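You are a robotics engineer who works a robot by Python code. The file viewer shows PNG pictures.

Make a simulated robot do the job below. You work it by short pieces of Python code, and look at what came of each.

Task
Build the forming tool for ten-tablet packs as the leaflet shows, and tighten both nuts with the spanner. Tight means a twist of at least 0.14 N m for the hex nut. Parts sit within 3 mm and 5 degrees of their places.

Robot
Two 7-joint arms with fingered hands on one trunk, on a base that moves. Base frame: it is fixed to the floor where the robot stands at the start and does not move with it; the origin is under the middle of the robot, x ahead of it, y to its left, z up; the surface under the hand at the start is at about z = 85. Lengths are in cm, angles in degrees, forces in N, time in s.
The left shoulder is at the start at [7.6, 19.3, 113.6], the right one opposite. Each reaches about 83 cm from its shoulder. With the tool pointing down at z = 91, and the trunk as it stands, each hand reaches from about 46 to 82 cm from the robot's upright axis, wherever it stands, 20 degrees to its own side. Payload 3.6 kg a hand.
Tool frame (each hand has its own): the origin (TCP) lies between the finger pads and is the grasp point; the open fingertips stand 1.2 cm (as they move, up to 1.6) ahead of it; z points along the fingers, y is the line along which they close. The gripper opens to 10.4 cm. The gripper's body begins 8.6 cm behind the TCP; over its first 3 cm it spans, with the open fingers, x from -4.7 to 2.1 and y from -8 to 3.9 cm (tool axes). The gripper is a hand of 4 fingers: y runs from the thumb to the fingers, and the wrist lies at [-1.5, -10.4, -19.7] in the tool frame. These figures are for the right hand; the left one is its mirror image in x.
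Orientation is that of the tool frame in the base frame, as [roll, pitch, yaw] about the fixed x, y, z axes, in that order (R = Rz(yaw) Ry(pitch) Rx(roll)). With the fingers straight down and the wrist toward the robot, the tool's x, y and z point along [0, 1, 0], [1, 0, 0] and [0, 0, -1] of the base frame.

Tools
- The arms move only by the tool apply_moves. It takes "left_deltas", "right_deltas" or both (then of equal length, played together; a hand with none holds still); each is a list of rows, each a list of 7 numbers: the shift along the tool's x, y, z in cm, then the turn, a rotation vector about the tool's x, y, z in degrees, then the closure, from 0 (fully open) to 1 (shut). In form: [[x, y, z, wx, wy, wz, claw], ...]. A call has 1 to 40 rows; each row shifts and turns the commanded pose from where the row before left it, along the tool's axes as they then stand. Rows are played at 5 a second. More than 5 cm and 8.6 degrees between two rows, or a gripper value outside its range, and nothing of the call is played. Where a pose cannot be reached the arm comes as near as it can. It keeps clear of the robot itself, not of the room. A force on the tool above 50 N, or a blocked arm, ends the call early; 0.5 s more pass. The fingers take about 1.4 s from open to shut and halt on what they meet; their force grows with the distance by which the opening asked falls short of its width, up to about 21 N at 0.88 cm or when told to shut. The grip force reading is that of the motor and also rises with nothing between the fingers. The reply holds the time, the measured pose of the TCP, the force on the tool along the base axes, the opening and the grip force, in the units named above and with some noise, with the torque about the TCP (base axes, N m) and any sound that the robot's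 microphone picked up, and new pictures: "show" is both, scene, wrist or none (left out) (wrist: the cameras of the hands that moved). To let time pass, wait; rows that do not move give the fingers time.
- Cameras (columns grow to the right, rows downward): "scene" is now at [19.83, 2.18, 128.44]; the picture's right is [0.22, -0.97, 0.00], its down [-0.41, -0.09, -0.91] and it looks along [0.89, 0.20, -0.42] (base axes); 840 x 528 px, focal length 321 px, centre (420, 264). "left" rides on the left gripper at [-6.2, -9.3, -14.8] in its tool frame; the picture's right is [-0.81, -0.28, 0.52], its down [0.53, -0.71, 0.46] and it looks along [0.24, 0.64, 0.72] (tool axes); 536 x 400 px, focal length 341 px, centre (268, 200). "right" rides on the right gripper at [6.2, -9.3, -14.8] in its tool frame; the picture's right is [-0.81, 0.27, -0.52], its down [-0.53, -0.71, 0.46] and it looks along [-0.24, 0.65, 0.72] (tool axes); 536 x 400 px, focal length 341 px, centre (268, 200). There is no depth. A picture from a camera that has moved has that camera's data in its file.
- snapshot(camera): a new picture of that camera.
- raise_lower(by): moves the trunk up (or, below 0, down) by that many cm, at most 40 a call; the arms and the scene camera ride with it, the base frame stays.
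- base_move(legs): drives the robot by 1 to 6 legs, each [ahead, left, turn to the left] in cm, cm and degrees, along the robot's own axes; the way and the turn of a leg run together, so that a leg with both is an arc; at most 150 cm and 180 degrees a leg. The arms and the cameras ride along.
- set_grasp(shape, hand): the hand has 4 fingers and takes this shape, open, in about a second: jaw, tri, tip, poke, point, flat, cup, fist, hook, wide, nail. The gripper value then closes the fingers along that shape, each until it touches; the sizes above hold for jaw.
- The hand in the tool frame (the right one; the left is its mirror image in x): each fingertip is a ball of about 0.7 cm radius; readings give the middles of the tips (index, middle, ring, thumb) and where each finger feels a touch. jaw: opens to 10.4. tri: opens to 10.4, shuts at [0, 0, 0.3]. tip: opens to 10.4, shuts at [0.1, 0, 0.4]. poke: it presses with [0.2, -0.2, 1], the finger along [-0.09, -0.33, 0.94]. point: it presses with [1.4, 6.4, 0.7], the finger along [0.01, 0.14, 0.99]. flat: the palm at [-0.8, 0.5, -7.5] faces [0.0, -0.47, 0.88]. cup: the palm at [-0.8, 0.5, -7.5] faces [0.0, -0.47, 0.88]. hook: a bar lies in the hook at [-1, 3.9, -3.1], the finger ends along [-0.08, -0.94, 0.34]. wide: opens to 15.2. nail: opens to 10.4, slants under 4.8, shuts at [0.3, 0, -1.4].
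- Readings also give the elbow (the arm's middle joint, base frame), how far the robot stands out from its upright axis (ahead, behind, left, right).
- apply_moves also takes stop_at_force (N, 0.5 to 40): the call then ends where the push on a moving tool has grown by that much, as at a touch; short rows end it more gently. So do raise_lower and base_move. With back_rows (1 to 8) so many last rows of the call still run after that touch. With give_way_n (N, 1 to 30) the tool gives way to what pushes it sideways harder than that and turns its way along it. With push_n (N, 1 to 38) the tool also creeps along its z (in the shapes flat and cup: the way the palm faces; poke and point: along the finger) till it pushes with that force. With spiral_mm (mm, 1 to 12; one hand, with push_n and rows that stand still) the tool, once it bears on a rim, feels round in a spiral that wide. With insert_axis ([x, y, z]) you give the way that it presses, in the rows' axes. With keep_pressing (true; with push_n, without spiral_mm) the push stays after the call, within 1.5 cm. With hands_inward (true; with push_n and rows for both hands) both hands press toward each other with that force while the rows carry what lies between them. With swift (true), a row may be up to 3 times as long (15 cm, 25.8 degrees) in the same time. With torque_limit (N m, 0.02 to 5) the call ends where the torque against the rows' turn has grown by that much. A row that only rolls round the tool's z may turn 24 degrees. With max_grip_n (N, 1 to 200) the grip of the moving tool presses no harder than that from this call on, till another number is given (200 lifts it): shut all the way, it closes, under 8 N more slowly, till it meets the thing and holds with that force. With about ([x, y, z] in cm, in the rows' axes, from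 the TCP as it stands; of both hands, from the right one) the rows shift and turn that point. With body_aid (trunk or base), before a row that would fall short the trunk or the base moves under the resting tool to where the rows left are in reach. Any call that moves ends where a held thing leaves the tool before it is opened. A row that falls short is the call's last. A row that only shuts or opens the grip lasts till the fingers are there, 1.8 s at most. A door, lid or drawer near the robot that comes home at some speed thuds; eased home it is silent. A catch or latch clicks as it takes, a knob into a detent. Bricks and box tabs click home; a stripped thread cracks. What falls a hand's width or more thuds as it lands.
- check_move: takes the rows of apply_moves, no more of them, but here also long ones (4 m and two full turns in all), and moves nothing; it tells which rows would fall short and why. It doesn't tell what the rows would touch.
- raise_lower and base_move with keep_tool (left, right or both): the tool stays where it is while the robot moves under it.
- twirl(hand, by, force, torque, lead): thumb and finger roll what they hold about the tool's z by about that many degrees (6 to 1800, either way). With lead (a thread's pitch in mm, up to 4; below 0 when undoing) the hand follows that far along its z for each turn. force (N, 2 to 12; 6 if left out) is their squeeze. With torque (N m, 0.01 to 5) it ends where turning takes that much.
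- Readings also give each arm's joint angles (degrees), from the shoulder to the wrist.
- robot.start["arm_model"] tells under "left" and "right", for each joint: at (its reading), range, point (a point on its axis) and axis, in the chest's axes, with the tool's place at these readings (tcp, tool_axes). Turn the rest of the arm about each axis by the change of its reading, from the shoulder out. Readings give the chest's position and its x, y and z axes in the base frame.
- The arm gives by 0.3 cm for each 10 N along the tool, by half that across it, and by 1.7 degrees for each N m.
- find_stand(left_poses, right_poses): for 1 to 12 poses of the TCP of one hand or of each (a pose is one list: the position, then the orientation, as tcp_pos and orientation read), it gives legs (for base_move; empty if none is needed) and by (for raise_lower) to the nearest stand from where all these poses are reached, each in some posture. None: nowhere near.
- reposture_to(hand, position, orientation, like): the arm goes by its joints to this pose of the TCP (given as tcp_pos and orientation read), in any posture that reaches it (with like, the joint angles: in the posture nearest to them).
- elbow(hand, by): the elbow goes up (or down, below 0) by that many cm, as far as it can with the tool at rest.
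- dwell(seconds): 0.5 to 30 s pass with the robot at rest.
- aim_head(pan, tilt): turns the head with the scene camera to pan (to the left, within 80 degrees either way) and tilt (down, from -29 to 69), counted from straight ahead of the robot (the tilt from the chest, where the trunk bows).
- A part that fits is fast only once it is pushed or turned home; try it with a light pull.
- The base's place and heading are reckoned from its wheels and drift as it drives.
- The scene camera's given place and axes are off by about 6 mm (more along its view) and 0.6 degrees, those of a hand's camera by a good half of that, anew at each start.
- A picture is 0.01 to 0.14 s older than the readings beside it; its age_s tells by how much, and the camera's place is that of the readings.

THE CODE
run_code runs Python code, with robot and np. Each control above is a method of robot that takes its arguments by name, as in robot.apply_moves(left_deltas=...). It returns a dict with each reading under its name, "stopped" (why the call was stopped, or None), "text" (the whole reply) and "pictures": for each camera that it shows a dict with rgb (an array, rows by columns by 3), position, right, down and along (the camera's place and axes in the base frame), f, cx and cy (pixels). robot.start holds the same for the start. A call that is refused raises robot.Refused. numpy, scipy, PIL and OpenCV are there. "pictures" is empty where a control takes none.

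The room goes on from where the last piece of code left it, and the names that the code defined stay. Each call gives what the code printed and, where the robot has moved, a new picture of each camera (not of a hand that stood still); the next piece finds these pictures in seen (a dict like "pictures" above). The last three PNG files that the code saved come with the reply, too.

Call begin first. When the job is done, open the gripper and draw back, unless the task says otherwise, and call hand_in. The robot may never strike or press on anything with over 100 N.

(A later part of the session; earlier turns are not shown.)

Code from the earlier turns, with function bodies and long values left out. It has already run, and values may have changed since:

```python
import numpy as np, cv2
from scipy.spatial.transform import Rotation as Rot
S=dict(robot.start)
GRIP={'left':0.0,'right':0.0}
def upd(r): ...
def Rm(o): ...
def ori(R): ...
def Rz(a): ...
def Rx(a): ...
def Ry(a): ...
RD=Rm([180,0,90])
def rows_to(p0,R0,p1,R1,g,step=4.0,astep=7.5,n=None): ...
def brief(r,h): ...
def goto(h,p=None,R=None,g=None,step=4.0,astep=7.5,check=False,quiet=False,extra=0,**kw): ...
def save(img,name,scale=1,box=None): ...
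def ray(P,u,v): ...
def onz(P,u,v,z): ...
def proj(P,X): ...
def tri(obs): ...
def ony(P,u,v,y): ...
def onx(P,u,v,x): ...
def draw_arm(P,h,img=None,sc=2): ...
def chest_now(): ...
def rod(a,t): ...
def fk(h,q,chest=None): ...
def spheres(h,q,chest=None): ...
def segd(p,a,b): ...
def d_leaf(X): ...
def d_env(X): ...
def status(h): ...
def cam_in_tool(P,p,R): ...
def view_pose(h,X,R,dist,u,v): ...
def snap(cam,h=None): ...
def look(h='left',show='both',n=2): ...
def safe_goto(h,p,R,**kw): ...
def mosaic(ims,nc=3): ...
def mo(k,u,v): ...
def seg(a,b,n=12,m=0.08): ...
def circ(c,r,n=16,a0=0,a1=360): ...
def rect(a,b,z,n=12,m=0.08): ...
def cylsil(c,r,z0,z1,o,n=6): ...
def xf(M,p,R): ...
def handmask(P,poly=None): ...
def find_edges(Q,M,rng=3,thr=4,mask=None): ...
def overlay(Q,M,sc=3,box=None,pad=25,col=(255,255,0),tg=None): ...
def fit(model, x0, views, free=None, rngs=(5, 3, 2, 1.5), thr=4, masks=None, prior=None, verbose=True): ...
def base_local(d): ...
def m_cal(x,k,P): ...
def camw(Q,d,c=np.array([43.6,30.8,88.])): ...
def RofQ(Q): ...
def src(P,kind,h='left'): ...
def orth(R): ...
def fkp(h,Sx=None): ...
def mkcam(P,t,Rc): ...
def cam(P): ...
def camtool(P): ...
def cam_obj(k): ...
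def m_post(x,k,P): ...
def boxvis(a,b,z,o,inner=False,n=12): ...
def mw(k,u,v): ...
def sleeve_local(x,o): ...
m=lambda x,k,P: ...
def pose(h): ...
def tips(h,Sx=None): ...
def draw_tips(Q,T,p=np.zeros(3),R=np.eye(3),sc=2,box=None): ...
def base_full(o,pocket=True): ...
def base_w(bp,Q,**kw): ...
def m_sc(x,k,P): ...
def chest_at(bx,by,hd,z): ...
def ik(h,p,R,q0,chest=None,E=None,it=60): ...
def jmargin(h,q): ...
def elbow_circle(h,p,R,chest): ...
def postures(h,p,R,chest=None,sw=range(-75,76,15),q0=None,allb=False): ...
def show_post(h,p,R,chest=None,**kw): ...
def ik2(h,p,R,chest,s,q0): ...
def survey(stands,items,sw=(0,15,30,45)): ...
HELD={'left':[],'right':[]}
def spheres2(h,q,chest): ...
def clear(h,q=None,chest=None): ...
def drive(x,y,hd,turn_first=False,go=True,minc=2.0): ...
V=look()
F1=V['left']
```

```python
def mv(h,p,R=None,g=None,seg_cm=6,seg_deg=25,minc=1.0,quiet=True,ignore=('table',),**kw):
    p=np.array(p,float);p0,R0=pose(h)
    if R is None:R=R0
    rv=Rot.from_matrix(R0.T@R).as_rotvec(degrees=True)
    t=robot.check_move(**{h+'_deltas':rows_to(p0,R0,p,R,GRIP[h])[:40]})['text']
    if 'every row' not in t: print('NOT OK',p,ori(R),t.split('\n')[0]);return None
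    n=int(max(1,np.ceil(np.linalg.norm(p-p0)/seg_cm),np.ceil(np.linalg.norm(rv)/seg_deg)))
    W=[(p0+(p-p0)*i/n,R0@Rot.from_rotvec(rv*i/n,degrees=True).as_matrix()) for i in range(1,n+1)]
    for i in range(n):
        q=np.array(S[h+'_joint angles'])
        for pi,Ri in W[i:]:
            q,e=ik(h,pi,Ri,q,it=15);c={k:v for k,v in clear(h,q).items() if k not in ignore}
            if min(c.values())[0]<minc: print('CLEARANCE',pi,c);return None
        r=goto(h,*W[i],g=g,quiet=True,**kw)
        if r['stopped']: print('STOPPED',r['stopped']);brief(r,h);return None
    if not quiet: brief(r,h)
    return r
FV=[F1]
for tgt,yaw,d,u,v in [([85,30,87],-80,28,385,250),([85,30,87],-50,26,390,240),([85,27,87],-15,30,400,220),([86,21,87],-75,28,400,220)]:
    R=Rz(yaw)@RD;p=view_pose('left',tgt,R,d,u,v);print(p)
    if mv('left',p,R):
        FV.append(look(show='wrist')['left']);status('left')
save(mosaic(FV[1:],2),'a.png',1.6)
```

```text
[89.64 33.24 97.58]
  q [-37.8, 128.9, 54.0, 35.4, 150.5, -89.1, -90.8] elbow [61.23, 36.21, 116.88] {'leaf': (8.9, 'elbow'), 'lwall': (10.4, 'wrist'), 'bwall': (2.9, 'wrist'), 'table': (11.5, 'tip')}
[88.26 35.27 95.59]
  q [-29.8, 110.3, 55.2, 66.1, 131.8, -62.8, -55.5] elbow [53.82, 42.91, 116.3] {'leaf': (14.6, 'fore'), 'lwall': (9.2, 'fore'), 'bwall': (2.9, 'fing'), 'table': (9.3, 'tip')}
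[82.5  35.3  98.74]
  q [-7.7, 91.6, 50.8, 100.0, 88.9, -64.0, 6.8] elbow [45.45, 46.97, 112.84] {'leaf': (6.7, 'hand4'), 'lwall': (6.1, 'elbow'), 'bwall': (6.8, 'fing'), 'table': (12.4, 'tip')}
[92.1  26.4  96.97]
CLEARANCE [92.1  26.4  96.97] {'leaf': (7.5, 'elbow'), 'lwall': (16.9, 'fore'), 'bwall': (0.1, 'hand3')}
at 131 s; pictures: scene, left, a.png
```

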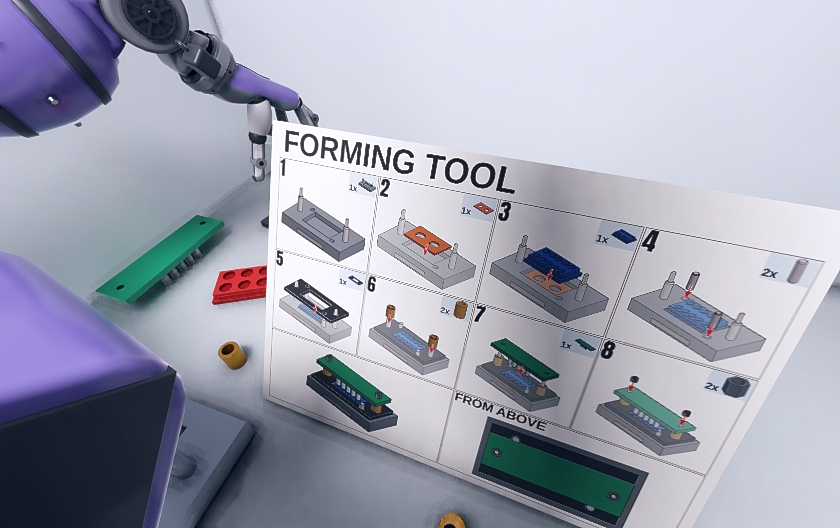

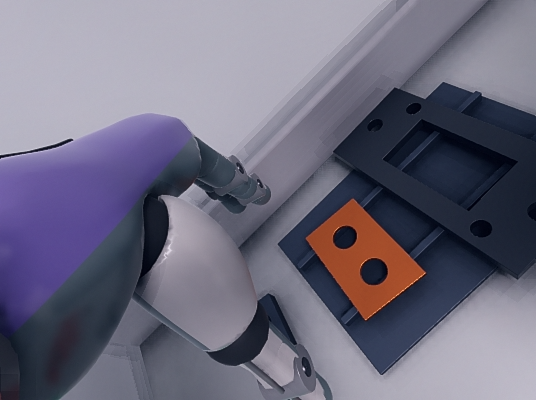

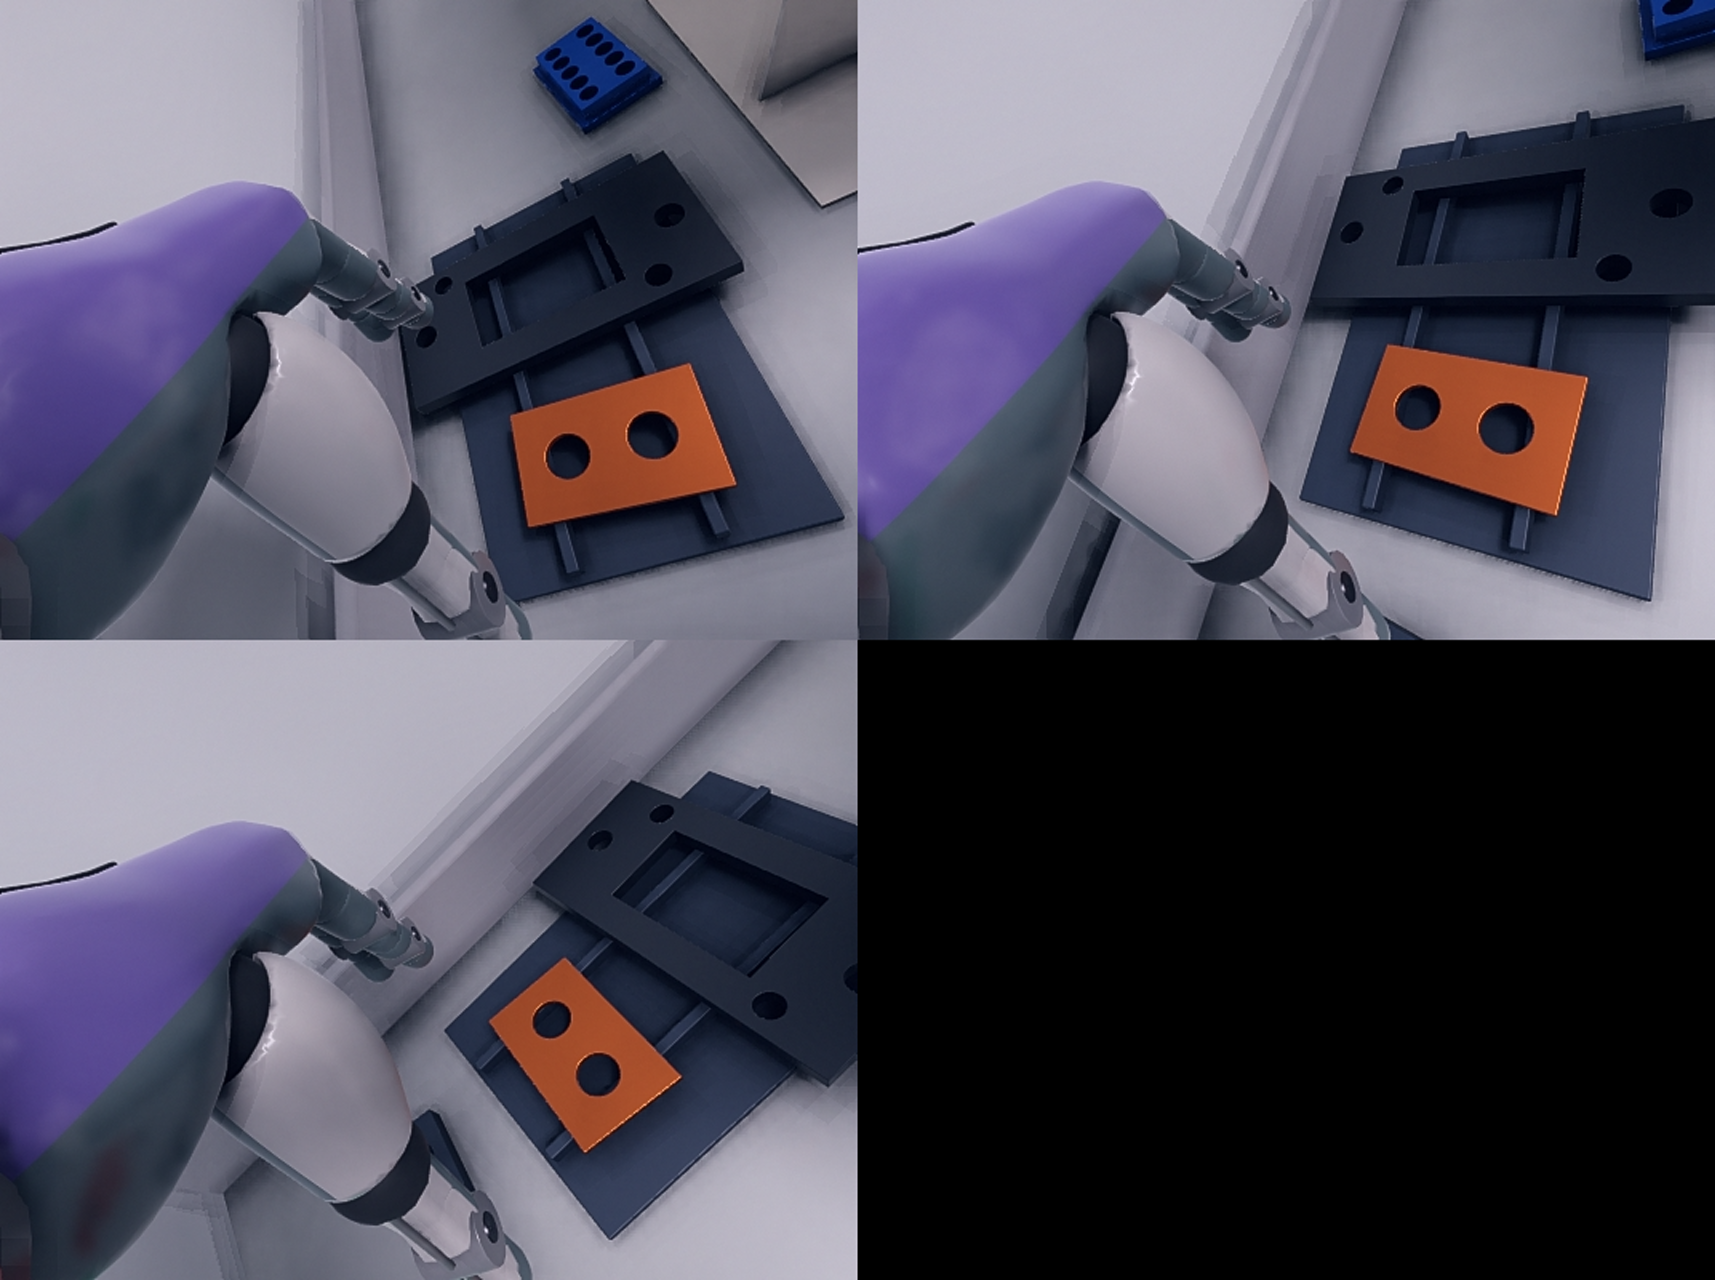

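```python
def mm(k,u,v): return (cam(FV[k+1]),(u-857.6*(k%2))/1.6,(v-640*(k//2))/1.6)
h1=tri([mm(0,567,456),mm(1,1417,407),mm(2,551,1019)]);h2=tri([mm(0,652,433),mm(1,1506,428),mm(2,598,1074)]);print(h1,h2)
c1=tri([mm(0,692,364),mm(1,1587,377),mm(2,681,1078)]);print(c1)
fh=tri([mm(0,425,337),mm(1,1351,232),mm(2,600,840)]);fd=tri([mm(0,657,274),mm(1,1613,267),mm(2,769,1005)]);fh2=tri([mm(0,669,214),mm(1,1671,202),(cam(F1),944/2.5,605/2.5)]);print(fh,fd,fh2)
print('rail',tri([mm(0,722,534),mm(1,1518,547)]),'rack',tri([mm(0,843,517),mm(1,1651,598),mm(2,611,1237)]))
def shim_local(d):
    a,b,hy,hr=d
    return np.vstack([rect(a,b,0,14),circ([0,hy,0],hr,20),circ([0,-hy,0],hr,20)])
def pv(x,k,n0): # small per-view shift
    return x[n0+3*k:n0+3*k+3]
def shifted(Q,d):
    Q=dict(Q);Q['position']=Q['position']+d;return Q
c=(h1[0]+h2[0])/2;d=h1[0]-h2[0];a=np.degrees(np.arctan2(d[1],d[0]))-90
m=lambda x,k,P:(shifted(cam(P),pv(x,k,8)),xf(shim_local(x[4:8]),x[:3],Rz(x[3])))
xs=fit(m,[*c,a,2.8,4.5,1.9,1.05]+[0]*9,FV[1:],rngs=(5,3,2,1.5),prior=lambda x:x[8:]/0.05*2);print(np.round(xs,3))
ims=[overlay(*m(xs,k,FV[k+1]),sc=4,pad=10) for k in range(3)]
def frame_local(d,outer=True):
    a,b,wa,wb,pr,dr=d
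    return np.vstack([rect(a,b,0,16),rect(wa,wb,0,12),circ([0,7.6,0],pr,16),circ([0,-7.6,0],pr,16),circ([3.1,5.7,0],dr,14),circ([-3.1,-5.7,0],dr,14)])
c=(fh[0]+fh2[0])/2;d=fh[0]-fh2[0];a=np.degrees(np.arctan2(d[1],d[0]))-90
m2=lambda x,k,P:(shifted(cam(P),pv(x,k,10)),xf(frame_local(x[4:10]),x[:3],Rz(x[3])))
xfr=fit(m2,[*c,a,4.5,9.5,2.55,4.35,0.78,0.65]+[0]*12,FV,rngs=(5,3,2,1.5),thr=2,prior=lambda x:x[10:]/0.05*2);print(np.round(xfr,3))
save(mosaic(ims),'a.png');save(mosaic([overlay(*m2(xfr,k,FV[k]),sc=3,pad=10) for k in range(4)],2),'b.png')
```

```text
(array([87.99, 31.1 , 86.63]), [array([ 0.04, -0.44]), array([-0.1 ,  0.77]), array([ 0.07, -0.34])]) (array([83.91, 31.42, 86.73]), [array([ 0.05, -0.02]), array([0.25, 0.3 ]), array([-0.07, -0.34])])
(array([81.13, 28.87, 86.75]), [array([-0.91, -0.71]), array([1.11, 1.45]), array([-0.25, -0.46])])
(array([94.27, 21.3 , 87.18]), [array([ 0.53, -0.13]), array([-0.18,  0.58]), array([-0.04, -0.75])]) (array([80.67, 24.  , 87.38]), [array([ 0.33, -0.17]), array([-0.02,  0.55]), array([-0.04, -0.64])]) (array([78.86, 21.19, 87.88]), [array([ 0.23, -0.36]), array([-0.77,  0.41]), array([ 0.14, -0.07])])
rail (array([82.99, 35.85, 85.44]), [array([-1.08, -1.01]), array([0.47, 1.39])]) rack (array([78.62, 36.25, 84.99]), [array([-0.93, -1.11]), array([-0.34,  1.17]), array([0.23, 0.39])])
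n [96, 96, 96] med [0.08 0.09 0.09]
[ 85.97  31.29  86.66 -94.52   2.87   4.59   2.02   1.1    0.    -0.    -0.06  -0.03   0.09  -0.     0.    -0.     0.  ]
n [132, 155, 148, 140] med [0.11 0.1  0.1  0.12]
[ 86.47  21.17  87.4  -87.84   4.39   9.18   2.48   4.26   0.74   0.64  -0.12  -0.09   0.    -0.02  -0.11  -0.18   0.     0.01  -0.09   0.02  -0.     0.  ]
at 131 s; pictures: a.png, b.png
```

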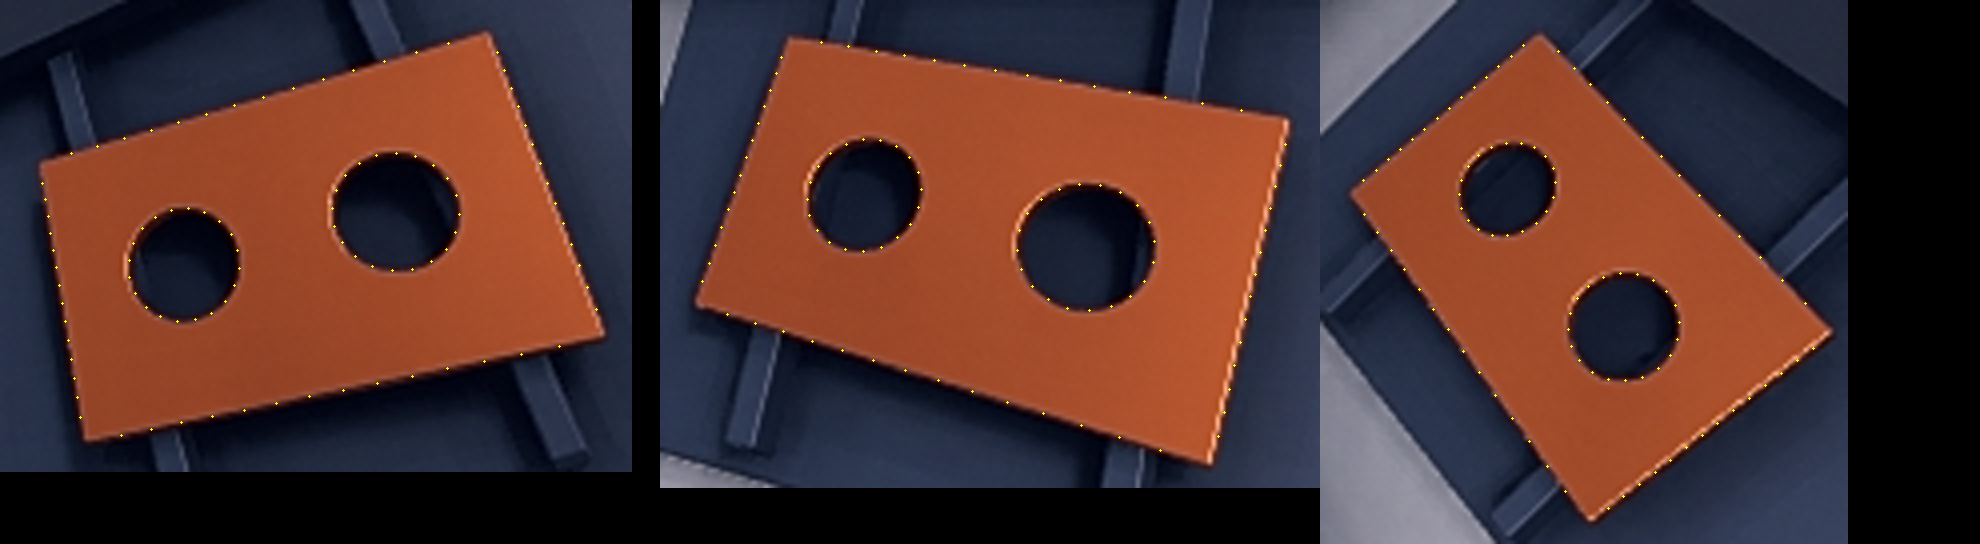

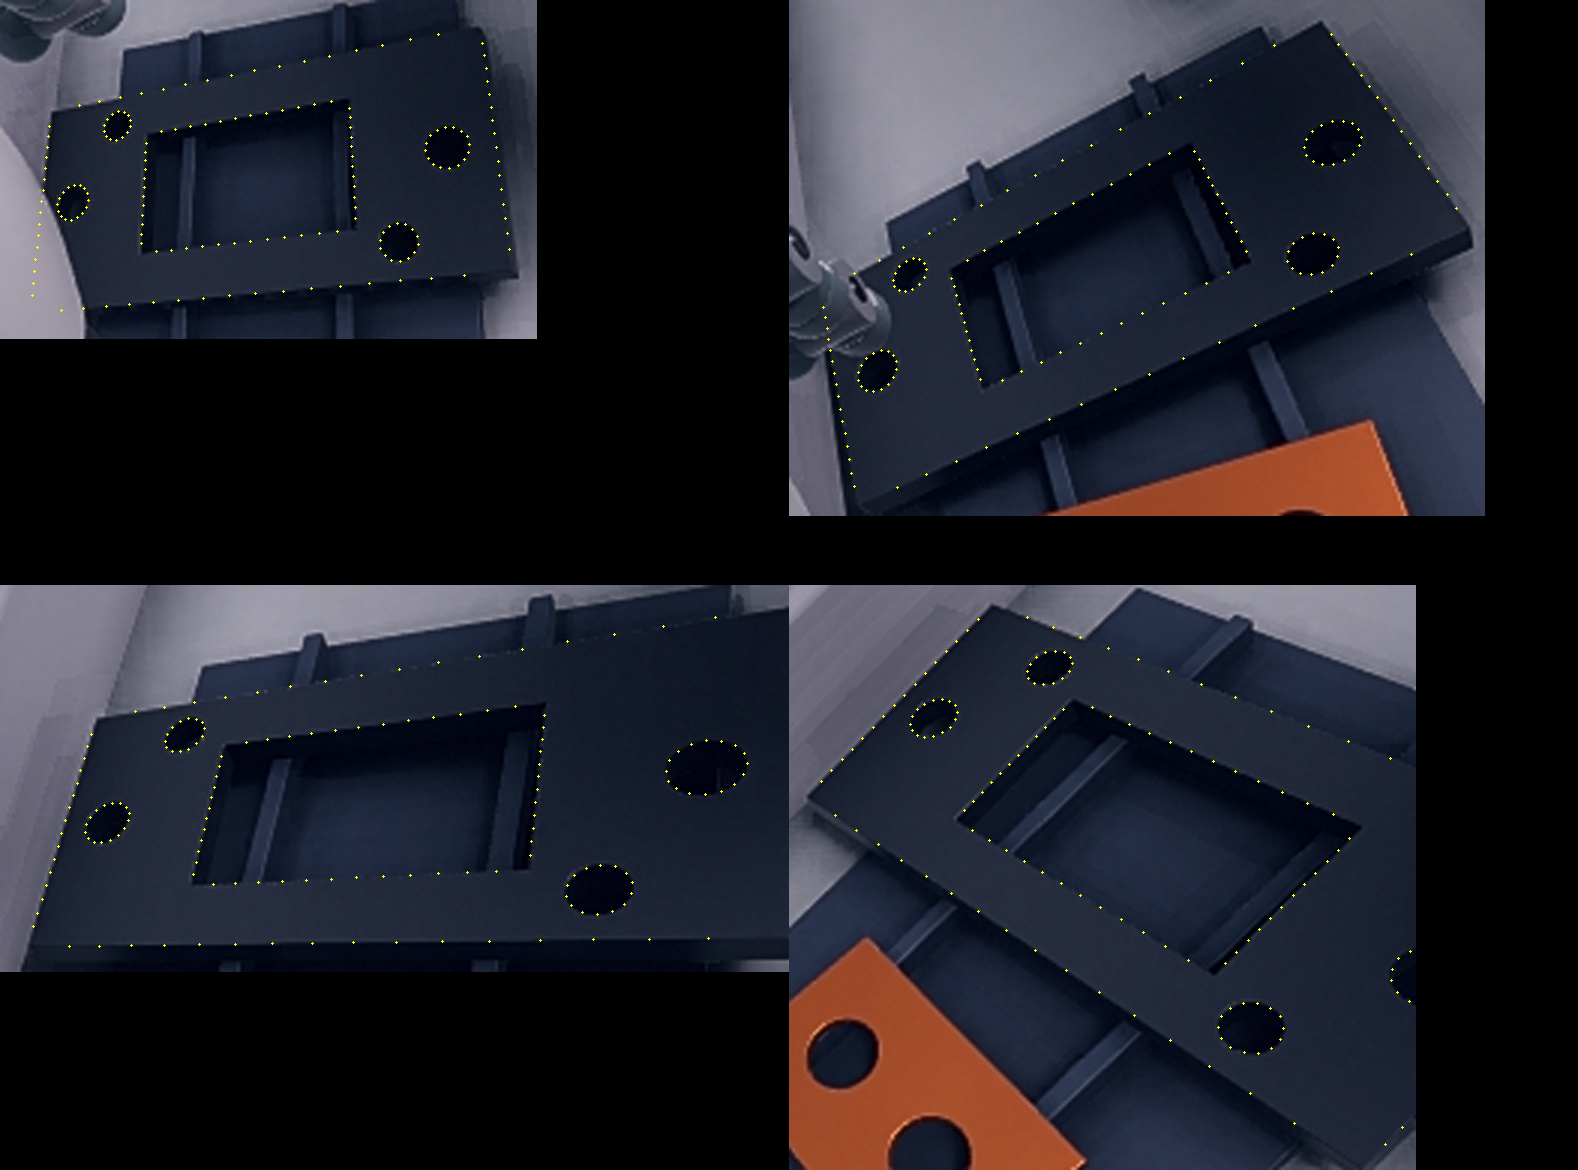

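```python
def gfor(w): return float(np.clip(1-w/10.4,0,1))
def fine(h,p,R,tol=0.04,atol=0.25,n=3,**kw):
    for i in range(n):
        p0,R0=pose(h);e=np.linalg.norm(p-p0);a=np.linalg.norm(Rot.from_matrix(R0.T@R).as_rotvec(degrees=True))
        if e<tol and a<atol:break
        r=goto(h,p,R,quiet=True,extra=1,**kw)
        if r['stopped']:print('STOPPED',r['stopped']);break
    p0,R0=pose(h);print('fine',np.round(p0-p,2),np.round(Rot.from_matrix(R0@R.T).as_rotvec(degrees=True),2))
SHD=[2.84,4.55,2.0,1.1]
Rg=Rz(xs[3])@RD;pg=np.array([xs[0],xs[1],86.67+0.33])
mv('left',pg+[0,0,9],Rg,g=gfor(6.8));mv('left',pg+[0,0,3],Rg);fine('left',pg+[0,0,3],Rg);status('left')
P=look(show='wrist')['left']
def automask(P,extra=()):
    # hand silhouette from a rough finger model
    m=handmask(P,[[0,150],[70,135],[150,108],[195,118],[205,140],[200,180],[215,205],[250,260],[268,330],[235,400],[0,400]]);Q=camtool(P);T=tips(P['cam'],P['S']);sg=1 if P['cam']=='left' else -1
    if P['cam']=='right': m=m[:,::-1].copy()
    def cap(a,b,r):
        for t in np.linspace(0,1,12):
            X=np.array(a)*(1-t)+np.array(b)*t;z=(X-Q['position'])@Q['along'];u=proj(Q,X);cv2.circle(m,(int(u[0]),int(u[1])),int(r*Q['f']/z*1.12+2),1,-1)
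    for i,t in enumerate(T[:3]):
        if t[2]<-3:continue
        k=np.array([t[0],min(t[1]+2.0,6.5),-2.6]);cap(t,k,0.85);cap(k,[t[0],3,-6.5],1.1)
    t=T[3];k=np.array([0,t[1]-0.6,-1.3]) if t[2]>-0.5 else np.array([0,t[1]-2.2,-1.6]);cap(t,k,0.95);cap(k,[0,0.5*k[1]-2.3,-4.6],1.2)
    return m
def showmask(P,m):
    im=P['rgb'].copy();c,_=cv2.findContours(m,cv2.RETR_LIST,cv2.CHAIN_APPROX_NONE);cv2.drawContours(im,c,-1,(255,0,255),1);Q=dict(P);Q['rgb']=im;return Q
m=lambda x,k,P:(cam(P),xf(shim_local(x[4:8]),x[:3],Rz(x[3])))
M_=automask(P);x1=fit(m,[*xs[:4],*SHD],[P],free=[0,1,2,3],masks=[M_]);print(x1,S['left_opening'],tips('left'))
Q,M=m(x1,0,P);save(overlay(showmask(Q,M_),M,3,box=(100,100,536,400)),'a.png')
```

```text
fine [-0.09  0.08 -0.  ] [ 0.09 -0.12  0.37]
  q [-44.5, 123.5, 56.3, 49.3, 147.4, -84.3, -101.7] elbow [60.09, 37.98, 114.53] {'leaf': (10.4, 'up'), 'lwall': (12.5, 'wrist'), 'bwall': (3.8, 'wrist'), 'table': (3.8, 'tip')}
n [63] med [0.09]
[ 85.9   31.31  86.83 -94.56   2.84   4.55   2.     1.1 ] 6.82 [[-0.78  4.06  0.41]
 [ 0.91  4.08  0.37]
 [ 2.55 -0.73 -5.59]
 [ 0.06 -4.18  0.35]]
at 138 s; pictures: scene, left, a.png
```

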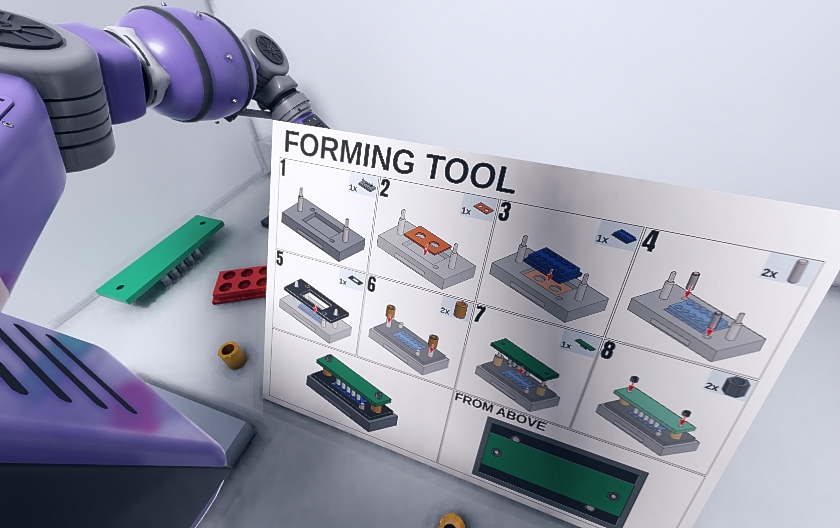

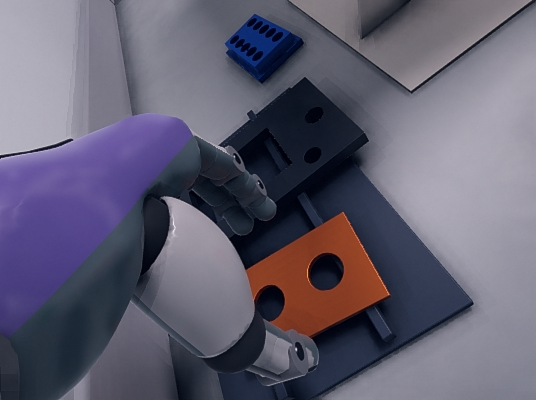

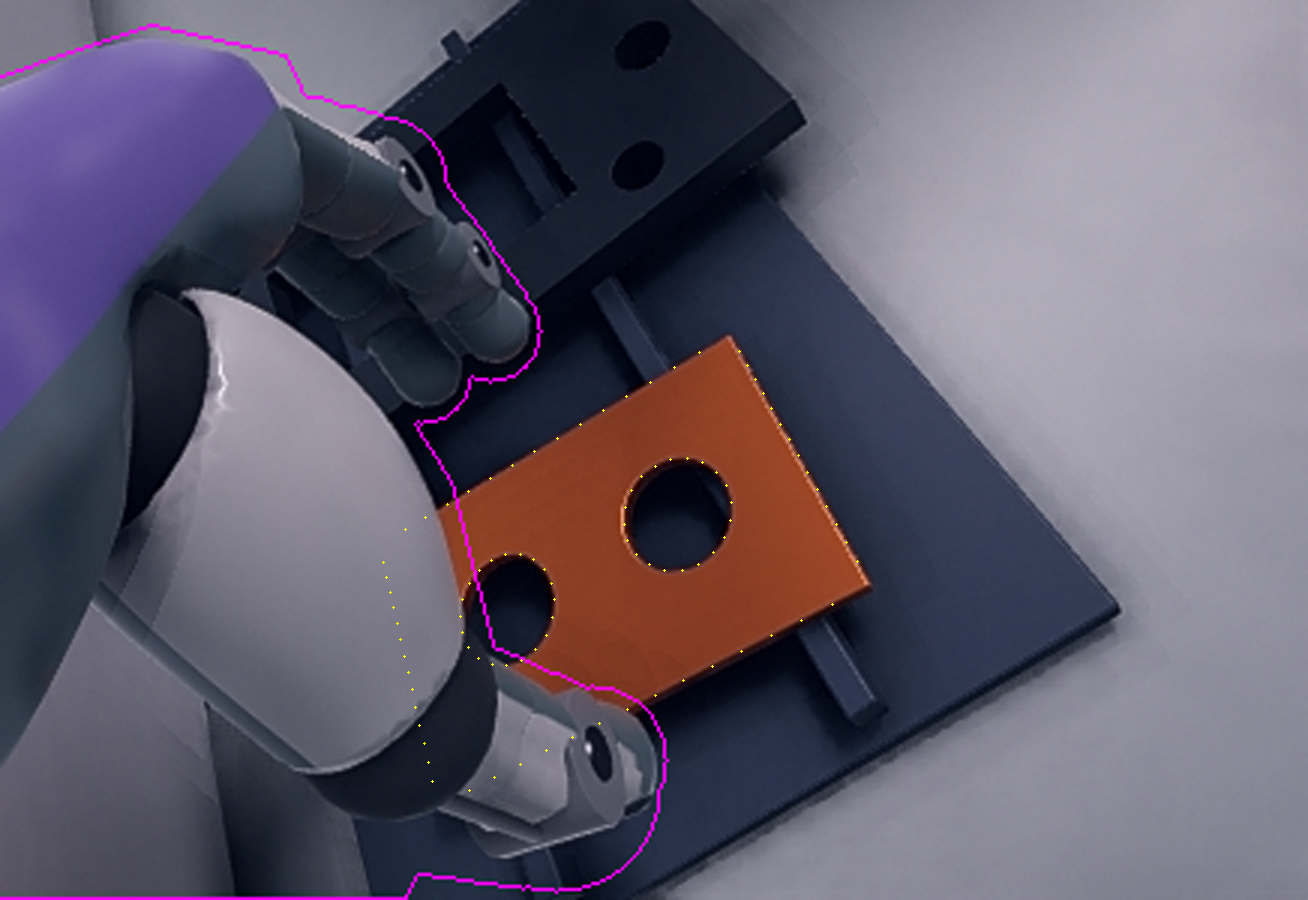

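```python
Rg=Rz(x1[3])@RD;pg=np.array([x1[0],x1[1],87.02])
r=goto('left',pg,Rg,step=0.6,stop_at_force=3,extra=1);print(pose('left')[0],ori(pose('left')[1]))
if not r['stopped']:
    r=upd(robot.apply_moves(left_deltas=[[0,0,0,0,0,0,gfor(6.2)],[0,0,0,0,0,0,1.0],[0,0,0,0,0,0,1.0]],max_grip_n=6,show='wrist'));GRIP['left']=1.0;print(r['text'])
    Pa=look(show='wrist')['left']
    r=goto('left',pose('left')[0]+[0,0,3],step=0.6,extra=1)
    Pb=look(show='wrist')['left']
    save(mosaic([Pa,Pb],2),'a.png',1.8)
```

```text
left pos [86.0, 31.42, 87.22] ori [-179.9, -0.1, -4.7] F [0.1, -0.1, 0.8] T [-0.05, -0.03, 0.02] open 6.8 gf 0.0 stopped stopped in row 6 (left hand): the force on the tool changed by as much as was asked; the commanded pose now lies on the row's line, as far along as the tool got
[86.   31.31 87.21] [-179.98   -0.12   -4.64]
at 140 s; pictures: scene, left
```

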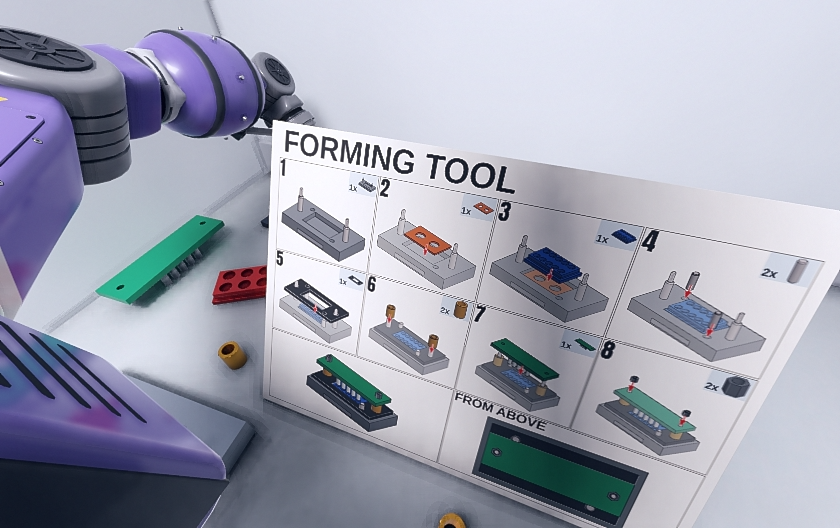

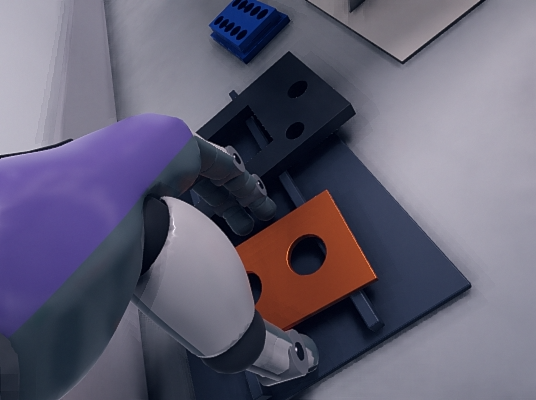

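```python
print(r['text'])
P=look(show='wrist',n=4)['left'];print(S['left_force'],pose('left')[0],[k for k in S if 'touch' in k or 'feel' in k])
M_=automask(P);x2=fit(m,x1,[P],free=[0,1,2,3],masks=[M_]);print(x2)
save(draw_tips(camtool(P),tips('left'),sc=4,box=(170,120,420,400)),'a.png');status('left')
```

```text
time: 140.2
left_tcp_pos: [86.0, 31.42, 87.22]
left_orientation: [-179.9, -0.1, -4.7]
left_force: [0.1, -0.1, 0.8]
left_ft_torque: [-0.05, -0.03, 0.02]
left_opening: 6.8
left_grip_force: 0.0
left_shape: tri
left_fingertips: [[-0.78, 4.06, 0.41], [0.78, 4.09, 0.31], [2.55, -0.73, -5.59], [0.06, -4.18, 0.35]]
left_touch: [-, [0.87, 5.72, -0.18], -, -]
left_joint angles: [-48.8, 124.6, 56.8, 47.3, 148.7, -82.7, -104.7]
left_elbow: [60.32, 37.65, 112.93]
right_tcp_pos: [46.4, -47.92, 108.07]
right_orientation: [179.9, -0.1, 60.0]
right_force: [0.5, 0.4, -0.7]
right_ft_torque: [-0.01, 0.01, 0.01]
right_opening: 10.37
right_grip_force: 0.0
right_shape: jaw
right_fingertips: [[0.54, 5.84, 0.23], [-1.11, 5.91, 0.35], [-2.81, 5.91, -0.06], [0.06, -5.88, 0.16]]
right_joint angles: [144.5, 114.7, -64.2, 134.2, -87.5, 100.7, -143.6]
right_elbow: [15.27, -48.52, 108.54]
left joints allow a turn about the tool's z of: [20.0, -70.0]
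trunk travel left (down, up): [-34.7, 18.9]
robot x, y, heading: [25.66, -0.96, -9.6]
stands out: [59.5, 27.4, 59.6, 55.5]
chest position: [31.86, -1.79, 112.53]
chest axes: [[0.838, -0.1433, -0.5266], [0.1685, 0.9857, 0.0], [0.519, -0.0888, 0.8501]]
head pan, tilt: [30.0, 45.0]
stopped in row 6 (left hand): the force on the tool changed by as much as was asked; the commanded pose now lies on the row's line, as far along as the tool got
[-0.7, -0.8, 0.6] [86.03 31.34 87.27] ['left_touch']
n [53] med [0.1]
[ 85.91  31.29  86.85 -94.63   2.84   4.55   2.     1.1 ]
  q [-48.7, 124.6, 56.8, 47.3, 148.6, -82.7, -104.7] elbow [60.32, 37.65, 112.93] {'leaf': (9.5, 'up'), 'lwall': (12.5, 'wrist'), 'bwall': (3.6, 'wrist'), 'table': (1.1, 'tip')}
at 141 s; pictures: scene, a.png
```

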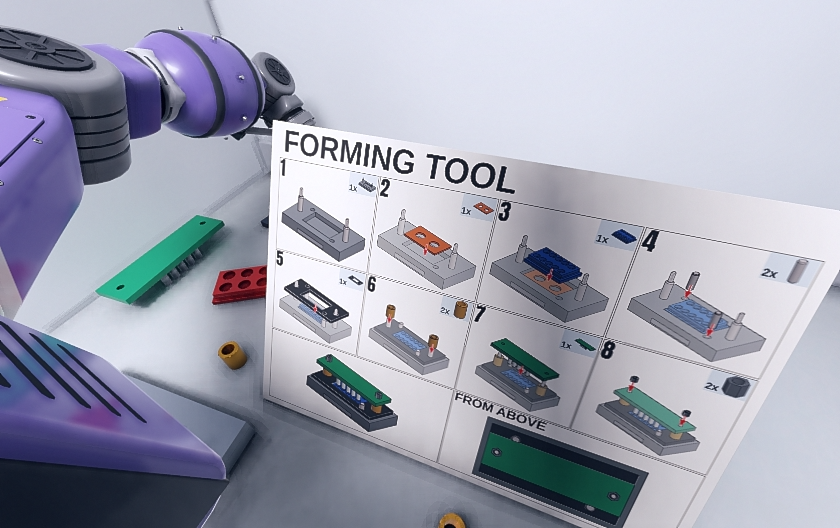

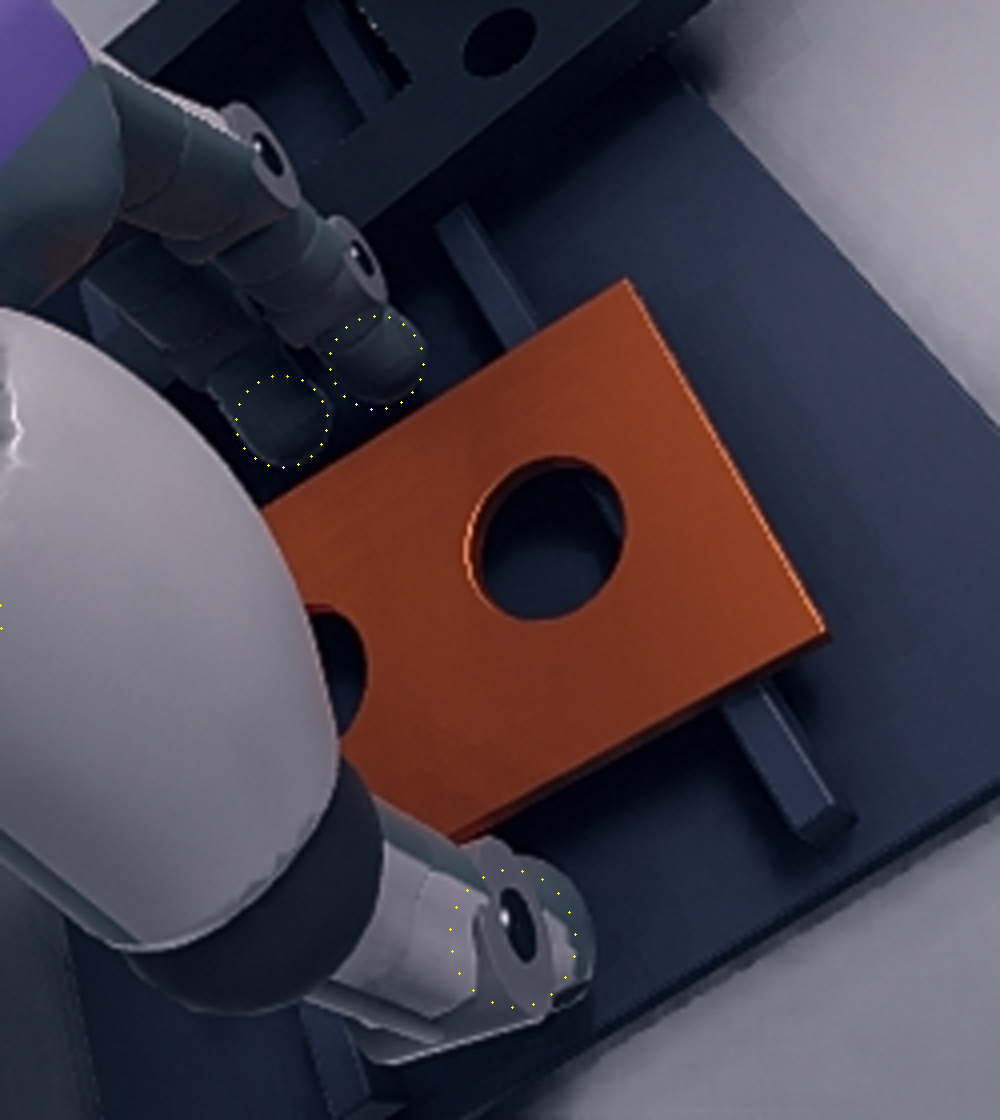

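```python
def upd(r):
    if 'left_tcp_pos' in r:
        for k in [k for k in S if k not in r and k not in('arm_model',)]: del S[k]
    for k,v in r.items(): S[k]=v
    return r
def brief(r,h):
    p,R=pose(h)
    print(h,'fk',p,ori(R),'F',r[h+'_force'],'T',r[h+'_ft_torque'],'open',r[h+'_opening'],'gf',r[h+'_grip_force'],'touch',r.get(h+'_touch'),'stopped',r['stopped'],[(k,v) for k,v in r.items() if 'sound' in k or 'heard' in k])
def grip(h,g,n=2,**kw):
    GRIP[h]=g;r=upd(robot.apply_moves(**{h+'_deltas':[[0,0,0,0,0,0,float(g)]]*n},**kw));brief(r,h);return r
grip('left',gfor(6.15))
r=goto('left',pg,Rg,step=0.3,stop_at_force=4,extra=1)
r=grip('left',1.0,3,max_grip_n=6);print(tips('left'))
Pa=look(show='wrist')['left']
r=goto('left',pose('left')[0]+[0,0,3],step=0.6,extra=1)
Pb=look(show='wrist')['left']
save(mosaic([Pa,Pb],2),'a.png',1.8)
```

```text
left fk [86.01 31.32 87.2 ] [-179.84   -0.1    -4.61] F [0.4, -0.4, 0.2] T [-0.02, 0.01, -0.01] open 6.26 gf 0.1 touch None stopped None []
left fk [85.89 31.25 87.04] [-179.93   -0.07   -4.68] F [0.4, 0.3, 1.1] T [-0.04, 0.01, -0.02] open 6.19 gf 0.1 touch [None, [0.83, 5.75, -0.44], None, None] stopped None []
left fk [85.93 31.28 87.  ] [-179.8    -0.13   -4.65] F [0.2, 0.4, -0.6] T [0.0, -0.02, 0.01] open 5.27 gf 6.1 touch [[-0.82, 2.84, 0.49], [0.82, 2.85, 0.45], None, [0.01, -2.91, 0.31]] stopped None []
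[[-0.89  3.33  0.39]
 [ 0.84  3.34  0.39]
 [ 2.57 -0.72 -6.05]
 [ 0.02 -3.44  0.3 ]]
left fk [85.95 31.34 90.05] [-179.92   -0.18   -4.58] F [-0.1, 0.4, -1.4] T [-0.04, 0.04, -0.02] open 5.24 gf 6.5 touch [[-0.77, 2.78, 0.41], [0.78, 2.83, 0.41], None, [-0.07, -2.88, 0.37]] stopped None []
at 147 s; pictures: scene, left, a.png
```

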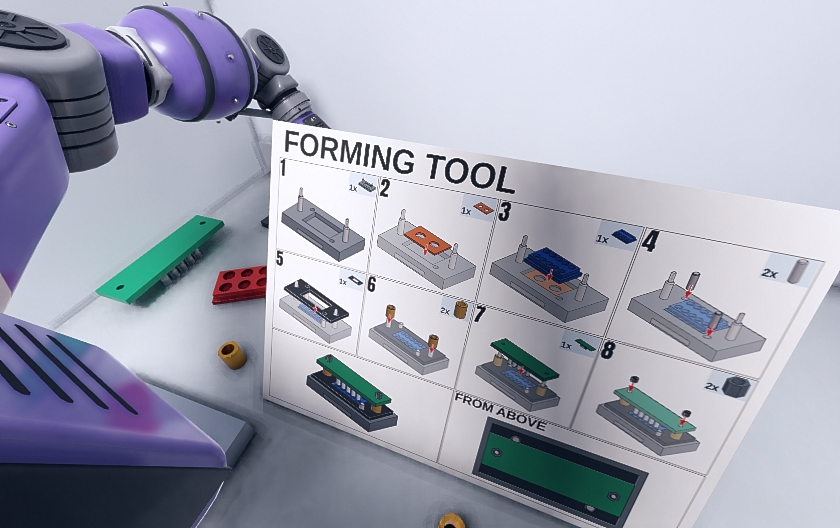

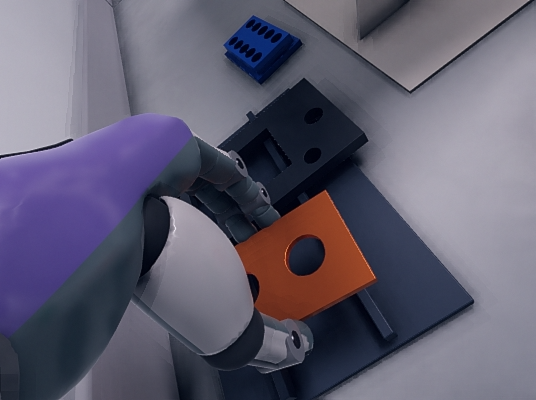

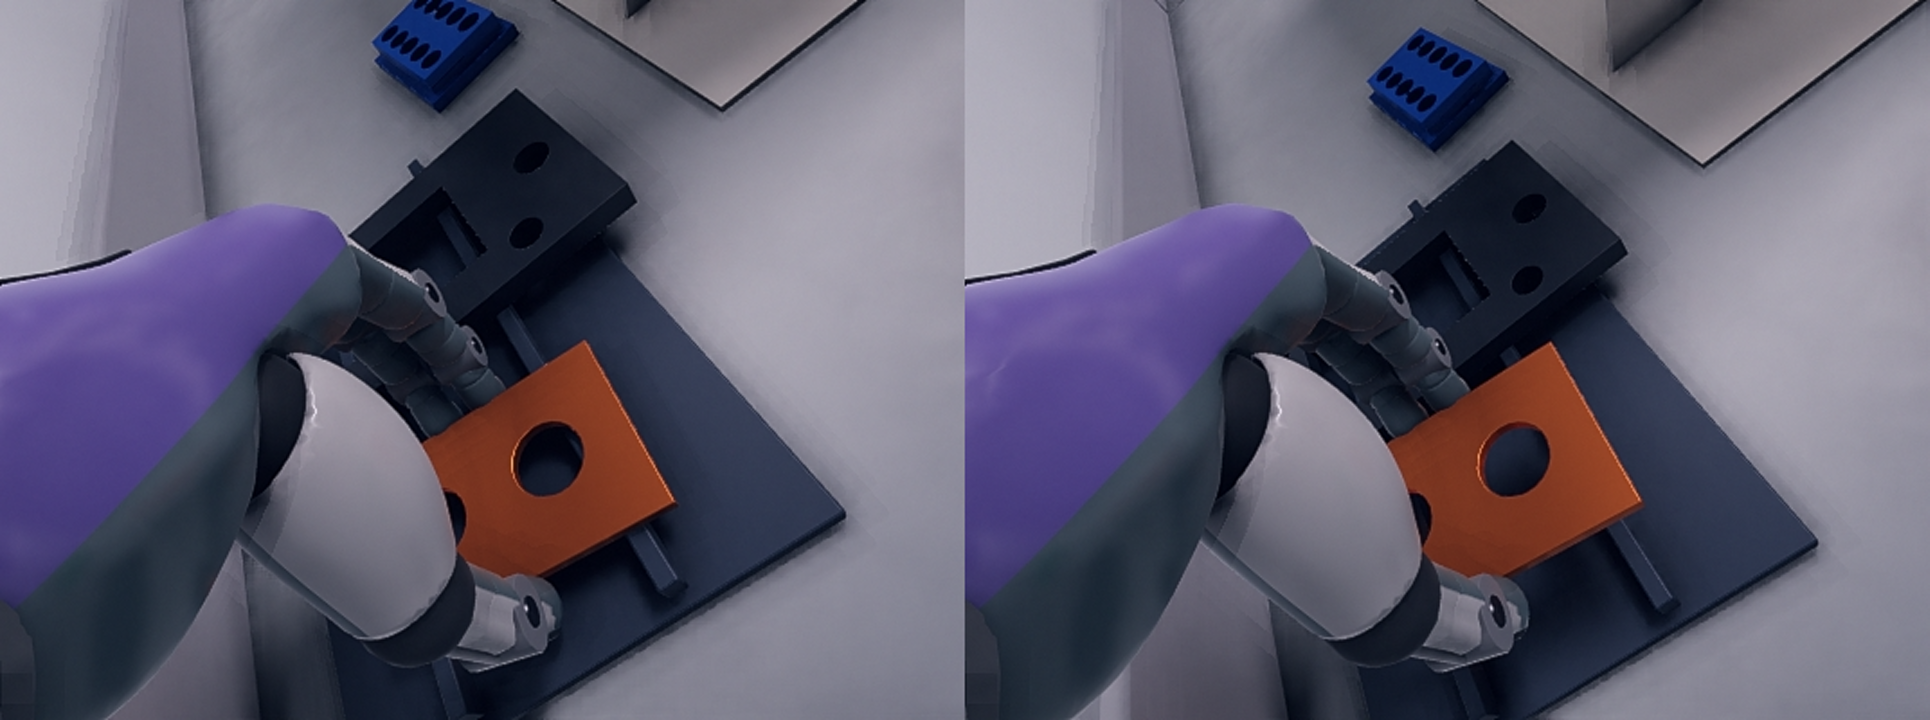

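```python
HELD['left']=[([sx*4.5,sy*2.8,0.4],0.5) for sx in(1,-1) for sy in(1,-1)]
mv('left',[85,32,98]);mv('left',[80,36,103],Rz(-50)@RD);status('left')
drive(-4,-3,0,turn_first=True,go=False);drive(-4,-3,0,turn_first=False,go=False)
```

```text
q [-5.8, 95.8, 53.0, 84.6, 117.5, -77.2, -40.6] elbow [46.79, 46.48, 114.9] {'leaf': (15.2, 'hand4'), 'lwall': (6.6, 'elbow'), 'bwall': (11.6, 'hand3'), 'table': (16.8, 'tip')}
drive clearance {('left', 'lwall'): (1.6, 'wrist'), ('left', 'bwall'): (11.6, 'hand3')}
NOT DRIVEN
drive clearance {('left', 'leaf'): (6.5, 'held'), ('left', 'lwall'): (3.6, 'wrist'), ('left', 'bwall'): (11.6, 'hand3')}
at 150 s; pictures: scene, left
```

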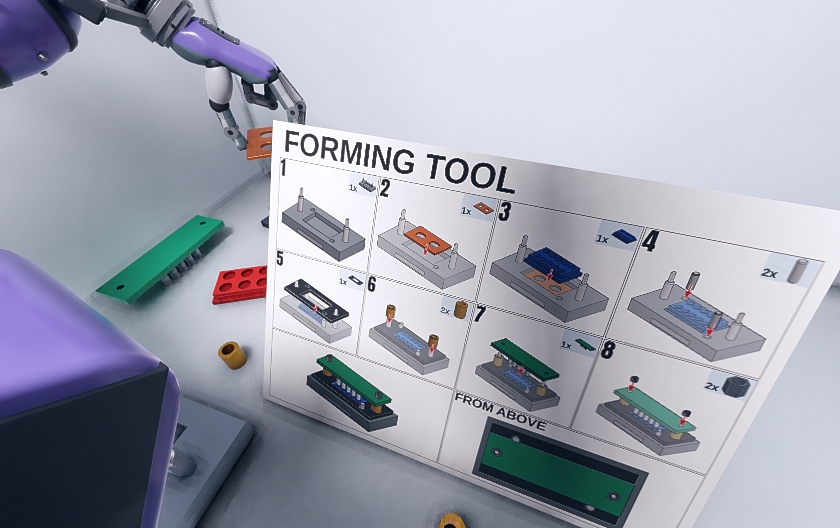

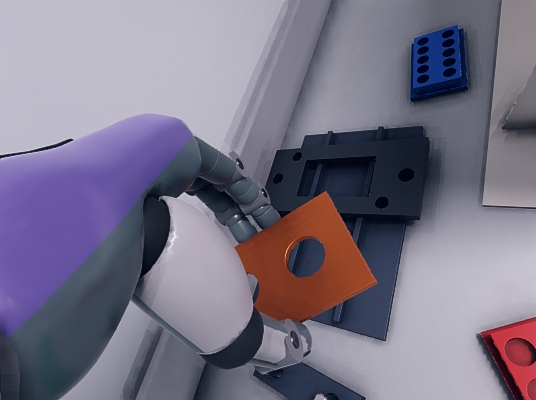

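```python
drive(-5,-1,S['robot x, y, heading'][2]);status('left')
upd(robot.aim_head(pan=50,tilt=42))
mv('left',[42,35,99],Rz(1.5)@RD);status('left')
V=look();save(V['left'],'a.png',2.5);print(S.get('left_touch'))
```

```text
drive clearance {('left', 'leaf'): (7.5, 'held'), ('left', 'lwall'): (6.6, 'elbow'), ('left', 'bwall'): (11.6, 'hand3')}
base [-5.82, -0.76, -9.5] None []
  q [-5.6, 95.4, 53.1, 85.1, 116.8, -77.0, -40.1] elbow [15.62, 46.71, 114.96] {'leaf': (14.0, 'fing'), 'lwall': (6.5, 'elbow'), 'bwall': (42.8, 'hand3'), 'table': (16.8, 'tip')}
  q [-2.1, 73.6, 59.3, 125.0, 72.3, -85.7, 30.1] elbow [8.53, 47.6, 105.58] {'leaf': (15.1, 'held'), 'lwall': (5.6, 'elbow'), 'bwall': (49.8, 'hand3'), 'table': (12.9, 'tip')}
[[-0.74, 2.78, 0.38], [0.79, 2.76, 0.44], None, [0.02, -2.86, 0.31]]
at 158 s; pictures: scene, right, left, a.png
```

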